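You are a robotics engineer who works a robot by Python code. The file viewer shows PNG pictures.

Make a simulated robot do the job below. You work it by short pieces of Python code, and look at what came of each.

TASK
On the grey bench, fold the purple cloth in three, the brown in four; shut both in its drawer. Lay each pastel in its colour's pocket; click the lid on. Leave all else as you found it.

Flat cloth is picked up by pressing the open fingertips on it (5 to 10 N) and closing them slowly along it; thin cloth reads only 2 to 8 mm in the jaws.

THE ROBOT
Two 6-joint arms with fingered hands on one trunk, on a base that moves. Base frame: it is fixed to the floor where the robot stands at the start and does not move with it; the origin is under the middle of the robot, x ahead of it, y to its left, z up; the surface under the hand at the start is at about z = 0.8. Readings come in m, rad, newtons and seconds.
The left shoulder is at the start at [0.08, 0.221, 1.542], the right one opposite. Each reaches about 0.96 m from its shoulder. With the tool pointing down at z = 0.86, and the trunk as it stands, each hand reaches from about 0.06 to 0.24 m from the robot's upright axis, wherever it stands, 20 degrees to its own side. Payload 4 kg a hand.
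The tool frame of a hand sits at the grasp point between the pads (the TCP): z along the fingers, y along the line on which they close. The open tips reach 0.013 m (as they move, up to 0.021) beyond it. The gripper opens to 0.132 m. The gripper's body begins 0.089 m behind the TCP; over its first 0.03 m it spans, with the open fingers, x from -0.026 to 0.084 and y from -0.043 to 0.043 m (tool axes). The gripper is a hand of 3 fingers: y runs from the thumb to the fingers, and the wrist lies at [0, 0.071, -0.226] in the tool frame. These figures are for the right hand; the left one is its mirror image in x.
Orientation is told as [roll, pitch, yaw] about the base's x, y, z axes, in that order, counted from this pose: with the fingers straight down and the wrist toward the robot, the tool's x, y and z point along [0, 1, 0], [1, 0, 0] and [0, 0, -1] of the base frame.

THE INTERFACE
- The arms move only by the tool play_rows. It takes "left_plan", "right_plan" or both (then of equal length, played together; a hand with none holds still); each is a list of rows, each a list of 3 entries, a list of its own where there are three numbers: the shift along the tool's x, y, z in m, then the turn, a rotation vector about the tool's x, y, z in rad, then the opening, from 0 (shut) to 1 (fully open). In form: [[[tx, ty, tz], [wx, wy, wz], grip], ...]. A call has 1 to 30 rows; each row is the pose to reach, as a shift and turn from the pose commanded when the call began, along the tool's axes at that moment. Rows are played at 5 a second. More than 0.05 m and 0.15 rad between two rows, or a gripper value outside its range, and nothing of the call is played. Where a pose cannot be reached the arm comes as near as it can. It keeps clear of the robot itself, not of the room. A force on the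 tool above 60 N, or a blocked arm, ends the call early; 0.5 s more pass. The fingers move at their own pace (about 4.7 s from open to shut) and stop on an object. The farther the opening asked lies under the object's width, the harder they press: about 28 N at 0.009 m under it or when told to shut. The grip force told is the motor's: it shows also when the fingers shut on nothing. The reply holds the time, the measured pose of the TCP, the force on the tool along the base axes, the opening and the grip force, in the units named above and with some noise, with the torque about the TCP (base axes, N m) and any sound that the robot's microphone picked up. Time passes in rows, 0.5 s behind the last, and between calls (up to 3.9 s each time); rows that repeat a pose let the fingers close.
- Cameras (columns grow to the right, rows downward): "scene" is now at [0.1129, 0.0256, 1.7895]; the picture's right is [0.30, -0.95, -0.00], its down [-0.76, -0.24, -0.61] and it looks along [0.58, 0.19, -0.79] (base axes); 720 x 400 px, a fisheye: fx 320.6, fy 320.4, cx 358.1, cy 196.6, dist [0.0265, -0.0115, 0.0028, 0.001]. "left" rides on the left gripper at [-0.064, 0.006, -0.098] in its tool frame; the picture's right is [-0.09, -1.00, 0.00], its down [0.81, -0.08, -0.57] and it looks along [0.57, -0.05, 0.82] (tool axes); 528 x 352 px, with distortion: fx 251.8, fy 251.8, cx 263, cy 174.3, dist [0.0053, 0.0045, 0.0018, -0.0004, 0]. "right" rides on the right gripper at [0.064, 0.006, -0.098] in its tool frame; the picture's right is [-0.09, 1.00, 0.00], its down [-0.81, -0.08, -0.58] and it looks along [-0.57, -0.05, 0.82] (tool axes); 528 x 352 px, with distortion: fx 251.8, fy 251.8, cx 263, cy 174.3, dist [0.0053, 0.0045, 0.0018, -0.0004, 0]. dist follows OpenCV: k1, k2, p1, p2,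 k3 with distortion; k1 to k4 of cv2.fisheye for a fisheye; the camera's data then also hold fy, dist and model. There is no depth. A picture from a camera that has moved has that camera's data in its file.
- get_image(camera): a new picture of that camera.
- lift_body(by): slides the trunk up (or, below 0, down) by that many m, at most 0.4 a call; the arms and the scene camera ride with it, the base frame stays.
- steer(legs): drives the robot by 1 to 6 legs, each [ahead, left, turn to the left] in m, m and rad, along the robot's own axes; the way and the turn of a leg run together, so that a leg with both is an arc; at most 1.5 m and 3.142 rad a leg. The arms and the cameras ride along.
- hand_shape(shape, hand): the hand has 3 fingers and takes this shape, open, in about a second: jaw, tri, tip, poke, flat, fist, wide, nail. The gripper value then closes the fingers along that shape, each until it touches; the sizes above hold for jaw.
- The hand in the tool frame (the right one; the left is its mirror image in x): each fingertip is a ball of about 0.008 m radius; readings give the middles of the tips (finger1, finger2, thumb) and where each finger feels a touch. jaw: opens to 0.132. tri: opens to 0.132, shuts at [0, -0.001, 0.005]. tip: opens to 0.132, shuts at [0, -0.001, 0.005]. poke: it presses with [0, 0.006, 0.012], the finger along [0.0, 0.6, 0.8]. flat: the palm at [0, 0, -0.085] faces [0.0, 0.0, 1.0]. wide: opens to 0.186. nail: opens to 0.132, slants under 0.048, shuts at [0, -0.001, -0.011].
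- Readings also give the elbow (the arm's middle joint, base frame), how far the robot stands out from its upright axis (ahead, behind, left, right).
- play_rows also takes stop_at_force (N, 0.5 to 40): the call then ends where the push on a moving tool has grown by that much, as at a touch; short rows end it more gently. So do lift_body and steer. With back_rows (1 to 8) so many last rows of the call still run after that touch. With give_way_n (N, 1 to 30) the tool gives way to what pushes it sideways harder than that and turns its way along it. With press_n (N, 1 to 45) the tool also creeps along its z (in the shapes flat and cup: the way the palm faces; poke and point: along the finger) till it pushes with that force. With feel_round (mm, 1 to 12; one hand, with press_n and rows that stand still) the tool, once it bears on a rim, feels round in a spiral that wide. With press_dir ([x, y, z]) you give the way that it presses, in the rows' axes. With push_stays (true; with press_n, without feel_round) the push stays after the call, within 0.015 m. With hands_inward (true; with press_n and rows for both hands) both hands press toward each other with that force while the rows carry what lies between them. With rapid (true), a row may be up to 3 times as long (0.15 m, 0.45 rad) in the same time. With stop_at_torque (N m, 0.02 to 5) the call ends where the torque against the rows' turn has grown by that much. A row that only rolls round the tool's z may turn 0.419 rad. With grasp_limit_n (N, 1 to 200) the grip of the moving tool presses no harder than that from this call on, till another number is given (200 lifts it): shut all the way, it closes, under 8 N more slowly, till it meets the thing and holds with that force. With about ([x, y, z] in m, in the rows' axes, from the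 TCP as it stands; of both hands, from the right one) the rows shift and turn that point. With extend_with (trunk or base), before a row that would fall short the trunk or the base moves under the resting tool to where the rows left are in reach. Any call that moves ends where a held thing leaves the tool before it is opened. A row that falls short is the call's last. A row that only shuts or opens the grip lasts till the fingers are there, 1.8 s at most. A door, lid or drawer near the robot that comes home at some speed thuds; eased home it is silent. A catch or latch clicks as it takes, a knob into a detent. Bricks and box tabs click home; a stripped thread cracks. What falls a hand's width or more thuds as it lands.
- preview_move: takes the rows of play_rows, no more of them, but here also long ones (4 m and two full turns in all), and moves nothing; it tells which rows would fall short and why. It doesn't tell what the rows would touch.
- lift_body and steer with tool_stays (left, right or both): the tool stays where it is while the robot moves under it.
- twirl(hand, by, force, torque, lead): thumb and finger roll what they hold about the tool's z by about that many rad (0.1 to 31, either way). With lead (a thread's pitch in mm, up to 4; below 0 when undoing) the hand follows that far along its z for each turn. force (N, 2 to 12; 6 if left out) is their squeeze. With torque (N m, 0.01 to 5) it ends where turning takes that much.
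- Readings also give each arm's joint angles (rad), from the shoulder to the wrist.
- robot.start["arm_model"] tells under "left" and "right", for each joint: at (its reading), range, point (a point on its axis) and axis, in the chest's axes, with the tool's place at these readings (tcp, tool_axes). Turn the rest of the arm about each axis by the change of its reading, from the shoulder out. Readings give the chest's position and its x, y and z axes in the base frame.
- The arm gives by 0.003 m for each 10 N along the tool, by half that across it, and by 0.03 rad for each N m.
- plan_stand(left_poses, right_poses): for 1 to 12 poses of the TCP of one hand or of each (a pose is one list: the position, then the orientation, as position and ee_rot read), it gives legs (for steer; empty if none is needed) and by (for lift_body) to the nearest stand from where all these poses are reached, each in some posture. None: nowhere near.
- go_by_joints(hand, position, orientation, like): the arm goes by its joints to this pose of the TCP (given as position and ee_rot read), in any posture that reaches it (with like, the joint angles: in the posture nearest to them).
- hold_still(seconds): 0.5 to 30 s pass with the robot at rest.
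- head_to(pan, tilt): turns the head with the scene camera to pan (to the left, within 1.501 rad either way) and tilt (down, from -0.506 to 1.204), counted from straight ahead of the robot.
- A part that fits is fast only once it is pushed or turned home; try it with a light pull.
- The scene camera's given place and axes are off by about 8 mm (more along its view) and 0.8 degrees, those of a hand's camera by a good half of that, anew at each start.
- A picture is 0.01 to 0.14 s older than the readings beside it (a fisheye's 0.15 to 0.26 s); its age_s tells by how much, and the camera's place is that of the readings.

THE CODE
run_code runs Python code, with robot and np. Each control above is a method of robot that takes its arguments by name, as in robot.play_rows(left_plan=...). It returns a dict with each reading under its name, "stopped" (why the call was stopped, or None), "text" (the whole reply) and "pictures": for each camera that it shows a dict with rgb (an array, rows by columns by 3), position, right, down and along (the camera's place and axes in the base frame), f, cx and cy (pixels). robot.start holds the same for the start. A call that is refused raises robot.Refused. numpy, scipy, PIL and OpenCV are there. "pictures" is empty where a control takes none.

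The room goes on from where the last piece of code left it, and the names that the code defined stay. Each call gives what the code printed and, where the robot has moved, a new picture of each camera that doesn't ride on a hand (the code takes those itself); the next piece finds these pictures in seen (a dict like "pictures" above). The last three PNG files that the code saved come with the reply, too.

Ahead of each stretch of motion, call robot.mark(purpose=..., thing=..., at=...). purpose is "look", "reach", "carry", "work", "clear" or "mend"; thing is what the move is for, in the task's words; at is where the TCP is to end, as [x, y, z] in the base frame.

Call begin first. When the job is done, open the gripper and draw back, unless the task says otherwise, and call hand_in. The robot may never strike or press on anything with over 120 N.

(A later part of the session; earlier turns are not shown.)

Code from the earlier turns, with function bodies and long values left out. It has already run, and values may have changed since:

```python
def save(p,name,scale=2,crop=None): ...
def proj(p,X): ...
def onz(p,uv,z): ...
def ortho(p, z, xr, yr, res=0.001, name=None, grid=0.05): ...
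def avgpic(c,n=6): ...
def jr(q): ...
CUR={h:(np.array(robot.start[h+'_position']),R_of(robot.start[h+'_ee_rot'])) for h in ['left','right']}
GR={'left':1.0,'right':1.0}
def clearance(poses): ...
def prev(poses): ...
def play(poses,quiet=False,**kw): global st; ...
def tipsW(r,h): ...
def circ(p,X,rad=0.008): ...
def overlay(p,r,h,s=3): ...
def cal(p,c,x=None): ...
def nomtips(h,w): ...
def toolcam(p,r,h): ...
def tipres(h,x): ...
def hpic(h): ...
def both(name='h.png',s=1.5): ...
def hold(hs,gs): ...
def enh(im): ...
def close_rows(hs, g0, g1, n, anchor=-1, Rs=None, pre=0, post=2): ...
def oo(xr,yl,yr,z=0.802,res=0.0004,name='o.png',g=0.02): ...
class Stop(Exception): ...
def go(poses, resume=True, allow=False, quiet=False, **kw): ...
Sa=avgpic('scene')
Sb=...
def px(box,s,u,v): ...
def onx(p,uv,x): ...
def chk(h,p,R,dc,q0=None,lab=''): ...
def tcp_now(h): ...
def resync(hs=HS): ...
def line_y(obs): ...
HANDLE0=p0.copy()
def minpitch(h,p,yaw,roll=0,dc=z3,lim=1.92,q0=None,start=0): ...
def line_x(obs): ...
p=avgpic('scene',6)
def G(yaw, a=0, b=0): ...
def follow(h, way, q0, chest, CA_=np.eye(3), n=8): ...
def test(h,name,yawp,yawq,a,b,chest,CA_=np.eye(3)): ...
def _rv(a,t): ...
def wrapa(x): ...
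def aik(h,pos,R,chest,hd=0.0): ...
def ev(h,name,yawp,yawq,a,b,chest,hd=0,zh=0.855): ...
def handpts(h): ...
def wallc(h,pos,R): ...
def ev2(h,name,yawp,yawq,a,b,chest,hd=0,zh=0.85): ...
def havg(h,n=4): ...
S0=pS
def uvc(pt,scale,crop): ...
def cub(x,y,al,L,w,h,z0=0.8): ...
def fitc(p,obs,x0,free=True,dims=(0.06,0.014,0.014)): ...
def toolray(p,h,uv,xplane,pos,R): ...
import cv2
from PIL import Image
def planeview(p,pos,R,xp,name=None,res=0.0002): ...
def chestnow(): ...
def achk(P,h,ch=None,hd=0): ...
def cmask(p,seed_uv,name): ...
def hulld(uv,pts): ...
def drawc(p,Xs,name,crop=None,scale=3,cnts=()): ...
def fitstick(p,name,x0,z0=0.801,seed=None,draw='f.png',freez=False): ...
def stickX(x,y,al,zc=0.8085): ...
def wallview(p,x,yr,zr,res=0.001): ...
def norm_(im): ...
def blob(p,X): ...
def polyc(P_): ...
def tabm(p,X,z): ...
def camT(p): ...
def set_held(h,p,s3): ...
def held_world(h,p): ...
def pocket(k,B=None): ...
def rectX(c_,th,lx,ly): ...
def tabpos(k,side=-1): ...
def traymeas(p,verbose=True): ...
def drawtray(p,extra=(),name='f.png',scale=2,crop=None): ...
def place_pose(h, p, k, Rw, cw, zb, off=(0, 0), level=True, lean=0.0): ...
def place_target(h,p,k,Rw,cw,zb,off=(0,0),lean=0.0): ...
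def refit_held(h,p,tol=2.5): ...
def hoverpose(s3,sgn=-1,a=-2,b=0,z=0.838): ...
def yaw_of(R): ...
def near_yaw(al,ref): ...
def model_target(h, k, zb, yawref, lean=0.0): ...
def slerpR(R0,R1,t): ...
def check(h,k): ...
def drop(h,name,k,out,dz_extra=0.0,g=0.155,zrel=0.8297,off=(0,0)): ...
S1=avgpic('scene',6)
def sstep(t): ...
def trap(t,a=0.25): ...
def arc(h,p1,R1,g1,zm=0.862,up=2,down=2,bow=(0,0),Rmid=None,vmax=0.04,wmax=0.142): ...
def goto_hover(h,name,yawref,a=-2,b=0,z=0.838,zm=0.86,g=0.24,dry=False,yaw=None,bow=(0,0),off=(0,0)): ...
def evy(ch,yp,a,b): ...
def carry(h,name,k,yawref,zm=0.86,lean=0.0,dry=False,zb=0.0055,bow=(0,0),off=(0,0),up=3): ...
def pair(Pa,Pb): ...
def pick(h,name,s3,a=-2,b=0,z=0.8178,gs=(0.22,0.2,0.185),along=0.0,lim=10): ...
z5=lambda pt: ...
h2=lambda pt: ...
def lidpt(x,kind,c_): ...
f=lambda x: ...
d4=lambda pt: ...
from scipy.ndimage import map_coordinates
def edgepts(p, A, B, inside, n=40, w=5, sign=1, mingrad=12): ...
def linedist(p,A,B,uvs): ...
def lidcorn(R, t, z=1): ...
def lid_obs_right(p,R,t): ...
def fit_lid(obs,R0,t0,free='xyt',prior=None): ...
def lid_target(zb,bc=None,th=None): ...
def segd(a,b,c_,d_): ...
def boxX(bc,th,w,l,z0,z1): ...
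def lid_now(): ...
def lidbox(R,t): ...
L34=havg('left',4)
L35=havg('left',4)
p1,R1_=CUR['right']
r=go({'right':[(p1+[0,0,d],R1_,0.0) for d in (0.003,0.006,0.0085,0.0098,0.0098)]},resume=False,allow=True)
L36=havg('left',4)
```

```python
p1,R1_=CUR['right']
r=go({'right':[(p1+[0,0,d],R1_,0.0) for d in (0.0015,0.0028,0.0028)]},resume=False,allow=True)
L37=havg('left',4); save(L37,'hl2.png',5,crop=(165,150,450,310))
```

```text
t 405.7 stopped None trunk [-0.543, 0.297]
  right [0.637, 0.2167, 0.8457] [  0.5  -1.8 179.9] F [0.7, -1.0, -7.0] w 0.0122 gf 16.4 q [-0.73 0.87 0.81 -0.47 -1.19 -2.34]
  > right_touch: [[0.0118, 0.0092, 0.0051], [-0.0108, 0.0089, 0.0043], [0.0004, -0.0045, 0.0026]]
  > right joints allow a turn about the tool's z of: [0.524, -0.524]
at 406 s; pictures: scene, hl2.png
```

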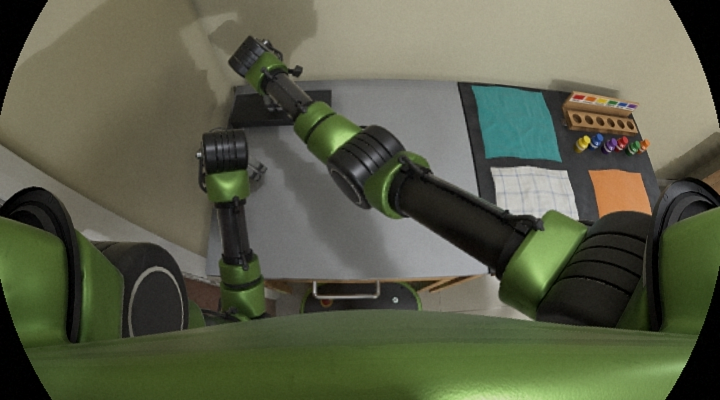

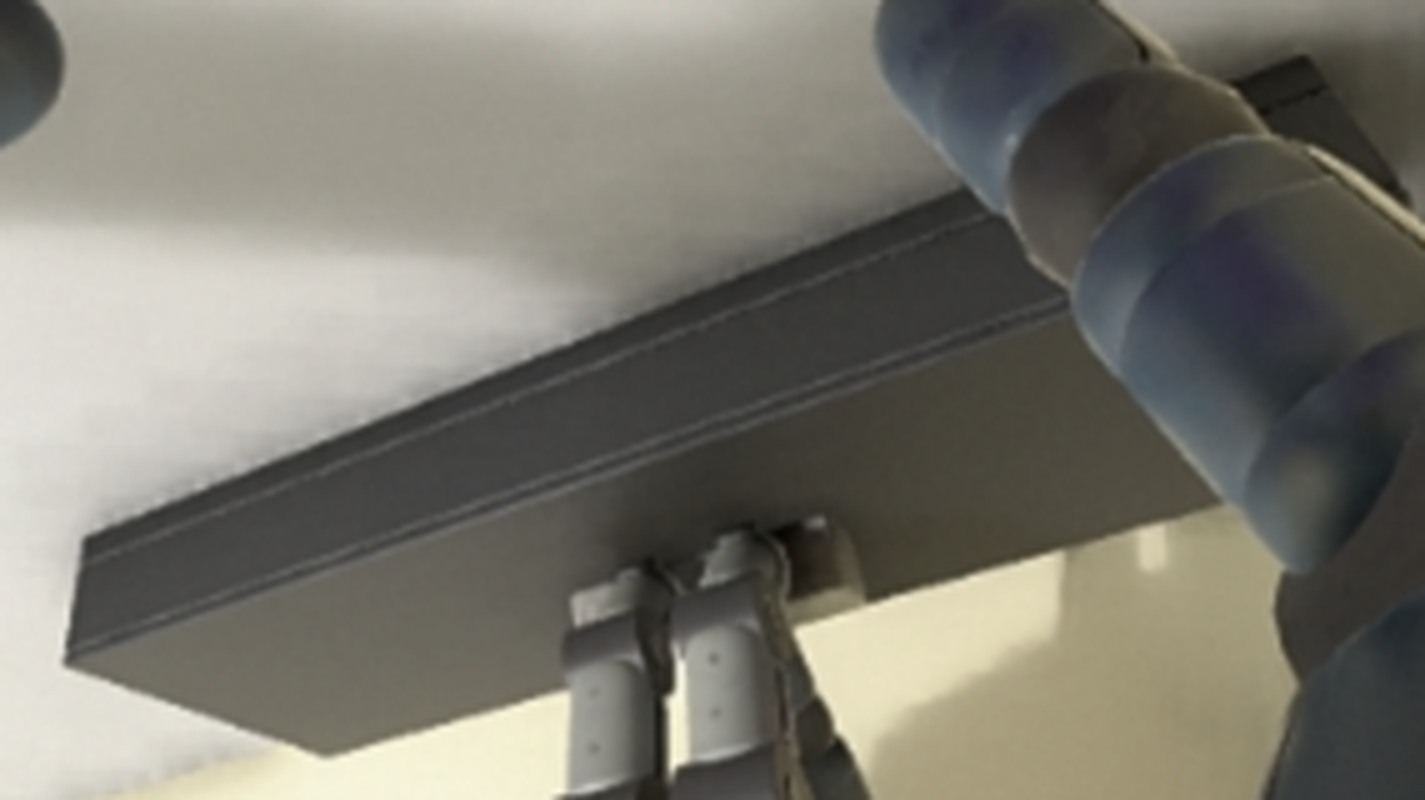

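```python
p1,R1_=CUR['right']
robot.mark(purpose='clear',thing='lid of the pastel box',at=[0.48,-0.13,0.91])
pd=p1-[0,0,0.0045]
r=go({'right':[(p1-[0,0,0.0025],R1_,0.0),(pd,R1_,0.0),(pd,R1_,0.24)]},resume=False,allow=True)
resync(['right']); GR['right']=0.24
P=arc('right',[0.48,-0.13,0.91],G(168,-2,0),0.8,zm=0.91,up=3,down=0,vmax=0.04)
if achk(P,'right') and prev(P):
    r=go(P,resume=False)
S7=avgpic('scene',6); save(S7,'s.png',2); L38=havg('left',3); R12=havg('right',3); save(L38,'hl.png',2); save(R12,'hr.png',2)
```

```text
t 407.7 stopped None trunk [-0.543, 0.297]
  right [0.6371, 0.2177, 0.8454] [  0.3  -1.5 179.9] F [-0.4, -0.4, 3.4] w 0.0374 gf 0.1 q [-0.73 0.87 0.80 -0.47 -1.18 -2.34]
  > right_touch: [-, -, [-0.002, -0.0307, 0.0141]]
  > right joints allow a turn about the tool's z of: [0.524, -0.524]
  right: rows 15 Dmax 0.690 j5 -1.75..-1.20 j6 -2.78..-2.35 maxx 0.693 maxy 0.287 elbz 0.924
 clear right maxy 0.276 maxx 0.654 ikerr 0.0000 |j5| 1.75 |j6| 2.78 [-0.30 0.13 2.22 -0.31 -1.75 -2.78]
15 rows: every row is in reach
t 411.9 stopped None trunk [-0.543, 0.297]
  right [0.481, -0.1303, 0.9077] [ -0.1  -2.7 168.3] F [0.1, -0.2, 0.2] w 0.1055 gf 0.1 q [-0.29 0.12 2.23 -0.30 -1.75 -2.79]
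  > right joints allow a turn about the tool's z of: [0.698, -0.175]
at 412 s; pictures: scene, s.png, hl.png, hr.png
```

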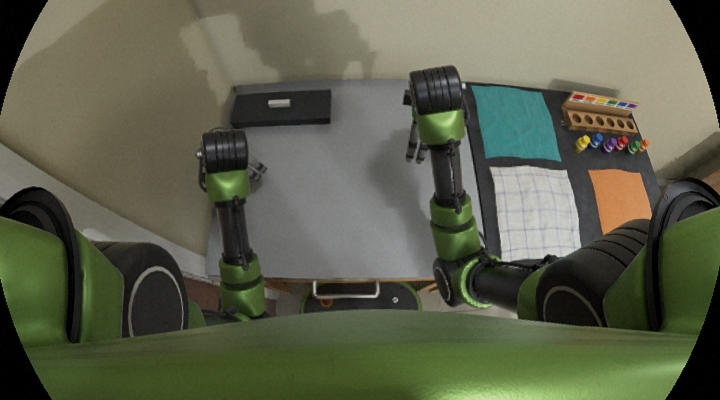

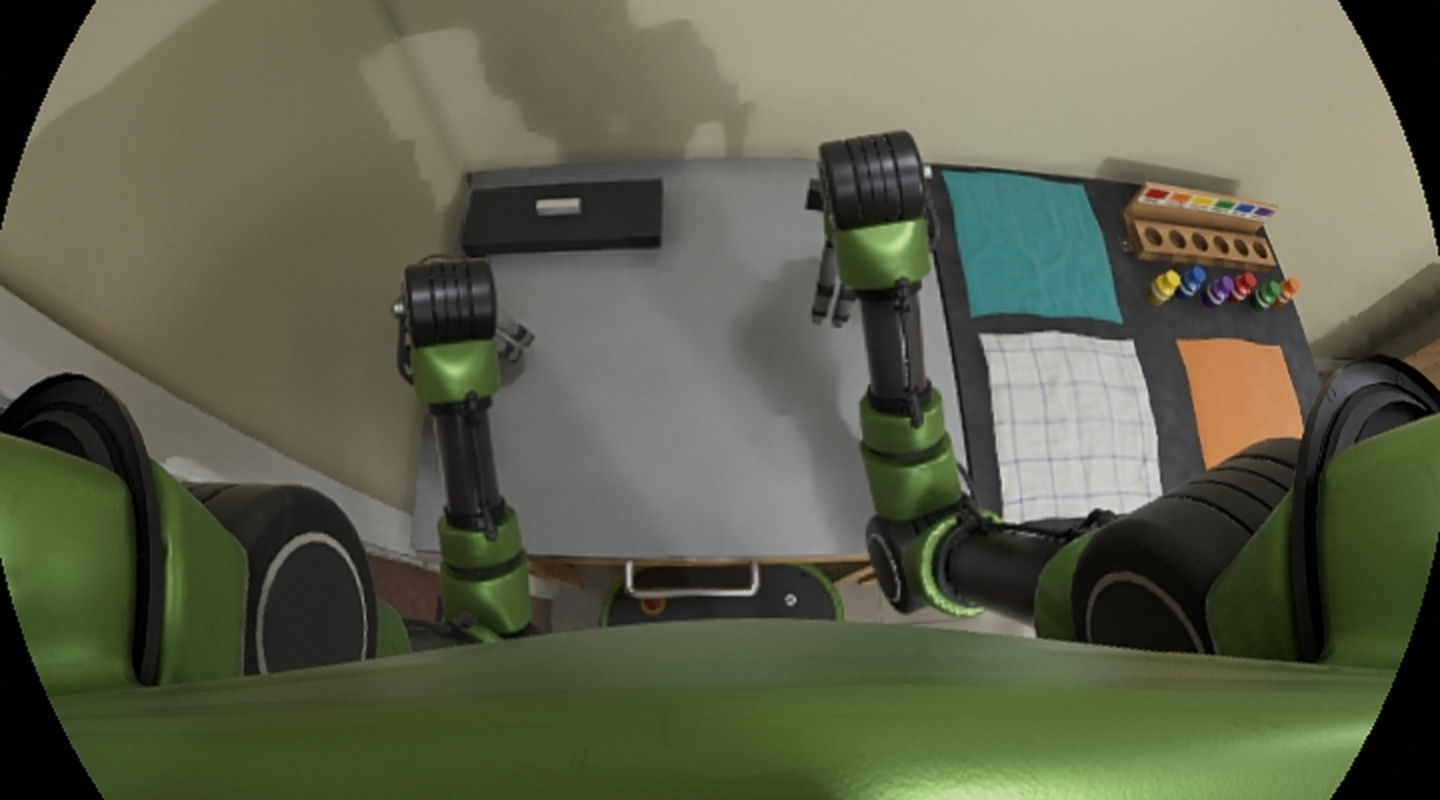

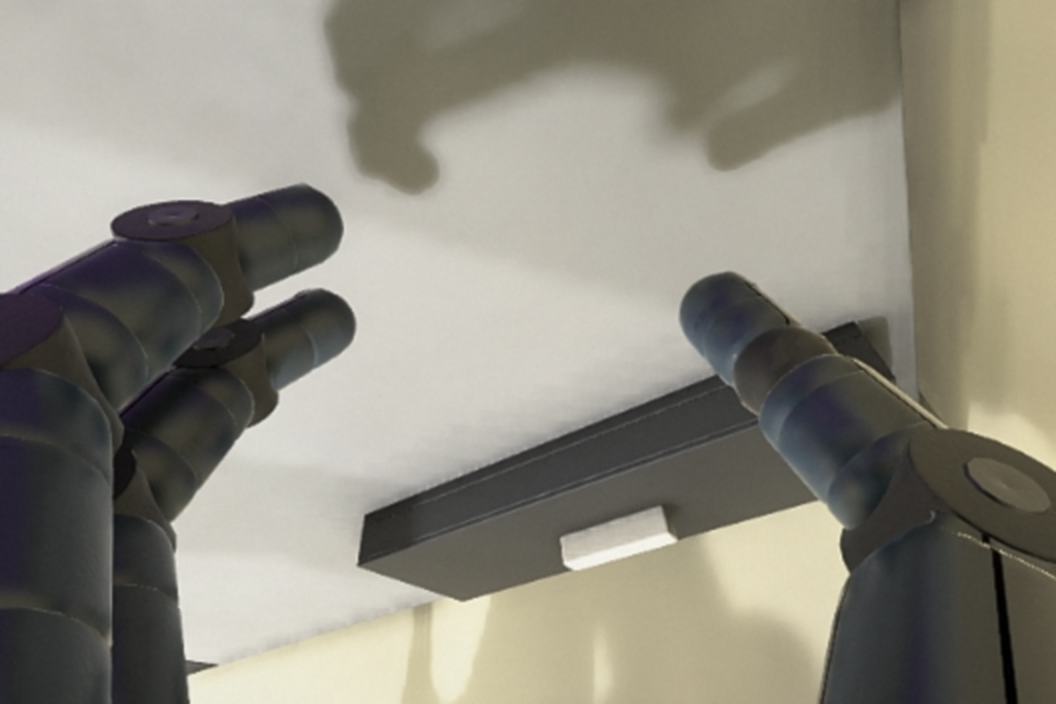

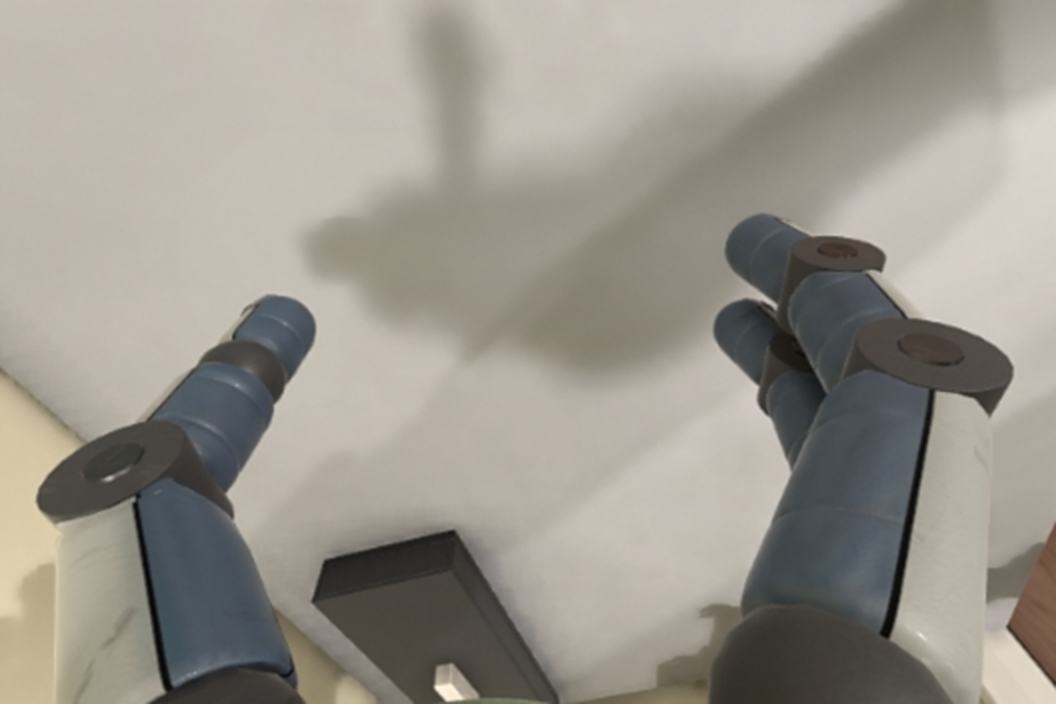

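```python
Sst=robot.start['pictures']['scene'] if 'pictures' in robot.start else robot.start['scene']
a_=ortho(Sst,0.703,(0.08,0.24),(-0.15,0.2),0.0005,'o.png',0.02)
b_=ortho(S7,0.703,(0.08,0.24),(-0.15,0.2),0.0005,'o2.png',0.02)
A=ortho(Sst,0.80,(0.15,0.78),(-1.0,0.4),0.0015,None,0.1); B=ortho(S7,0.80,(0.15,0.78),(-1.0,0.4),0.0015,None,0.1)
g=lambda x: np.array(x[0] if isinstance(x,tuple) else x)
Image.fromarray(np.vstack([g(A),g(B)])).save('o3.png')
print(onz(S7,(346,297),0.703))
```

```text
[[0.141 0.031 0.703]]
at 412 s; pictures: o.png, o2.png, o3.png
```

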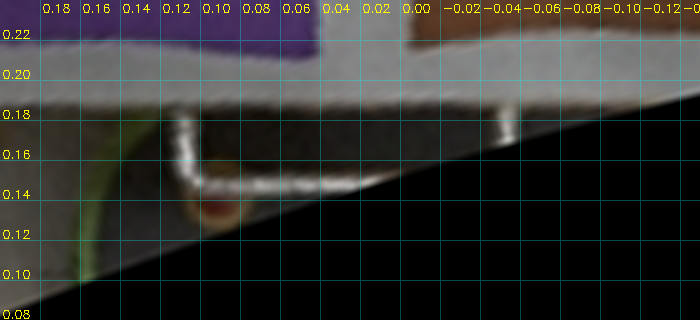

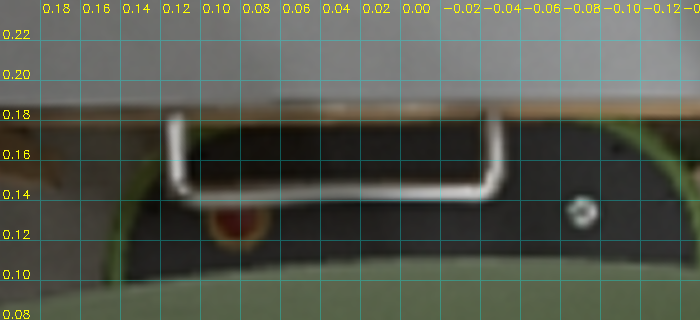

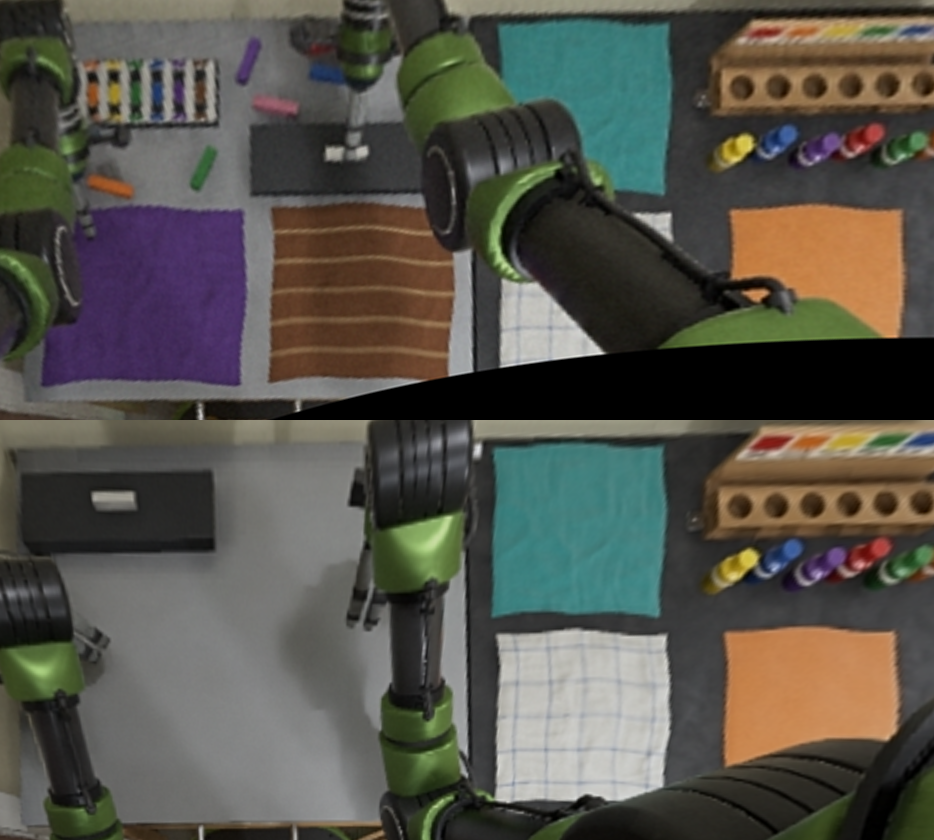

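```python
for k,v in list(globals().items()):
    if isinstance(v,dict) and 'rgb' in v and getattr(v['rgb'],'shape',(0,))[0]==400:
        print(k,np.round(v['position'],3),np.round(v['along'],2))
print(HANDLE0)
```

```text
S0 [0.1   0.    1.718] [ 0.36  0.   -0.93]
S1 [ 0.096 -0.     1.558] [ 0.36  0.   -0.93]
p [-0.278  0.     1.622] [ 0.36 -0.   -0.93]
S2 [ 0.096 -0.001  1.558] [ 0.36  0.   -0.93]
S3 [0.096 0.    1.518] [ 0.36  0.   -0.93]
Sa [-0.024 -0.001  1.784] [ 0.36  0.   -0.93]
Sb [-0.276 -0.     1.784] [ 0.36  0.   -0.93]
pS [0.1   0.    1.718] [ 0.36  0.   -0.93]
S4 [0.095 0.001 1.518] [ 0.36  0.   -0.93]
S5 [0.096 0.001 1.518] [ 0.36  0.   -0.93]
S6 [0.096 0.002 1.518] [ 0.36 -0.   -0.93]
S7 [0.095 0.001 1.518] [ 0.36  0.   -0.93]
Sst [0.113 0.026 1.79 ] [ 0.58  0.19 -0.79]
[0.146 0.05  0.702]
at 412 s; pictures: none, as the robot has not moved
```

```python
ims=[]
for nm,q_ in [('Sa',Sa),('Sb',Sb),('p',p),('S0',S0),('S1',S1),('S7',S7)]:
    o=g(ortho(q_,0.703,(0.10,0.28),(-0.10,0.16),0.0005,None,0.02)).copy()
    cv2.putText(o,nm,(450,340),0,0.8,(255,0,0),2); ims.append(o)
    xs=np.arange(0.12,0.17,0.0005); ys=np.arange(-0.02,0.06,0.002)
    gr=q_['rgb'].astype(np.float32).min(2)
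    pr=np.array([map_coordinates(gr,np.array(proj(q_,np.stack([np.full(len(ys),x),ys,np.full(len(ys),0.703)],1))).T[::-1],order=1).mean() for x in xs])
    w=np.clip(pr-(pr.max()*0.6+pr.min()*0.4),0,None); print(nm,'bar x %.4f'%((w*xs).sum()/w.sum()))
Image.fromarray(np.vstack([np.hstack(ims[:3]),np.hstack(ims[3:])])).save('o.png')
```

```text
Sa bar x 0.1430
Sb bar x 0.1444
p bar x 0.1450
S0 bar x 0.1509
S1 bar x 0.1431
S7 bar x 0.1437
at 412 s; pictures: o.png
```

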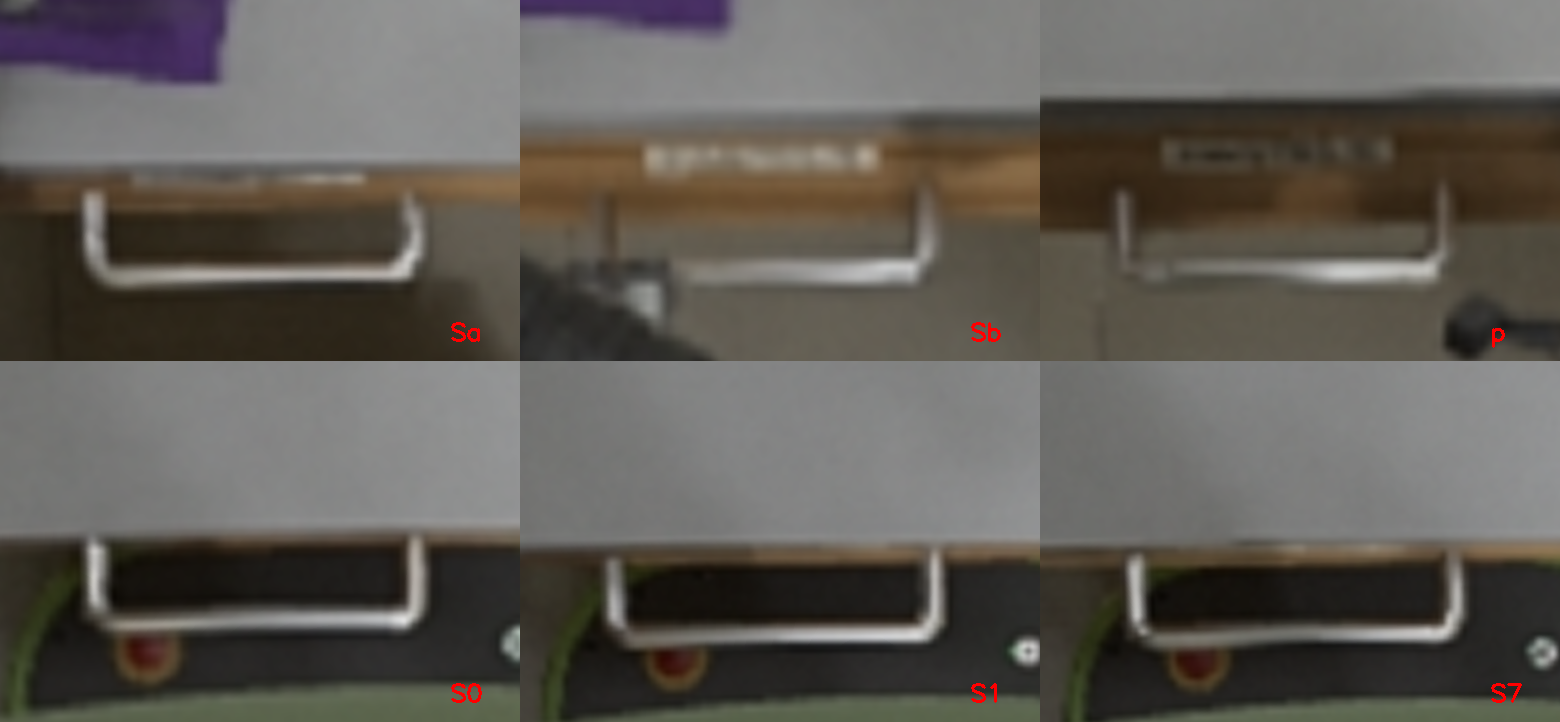

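Request:
hand_in()

```text
Handed in.
```

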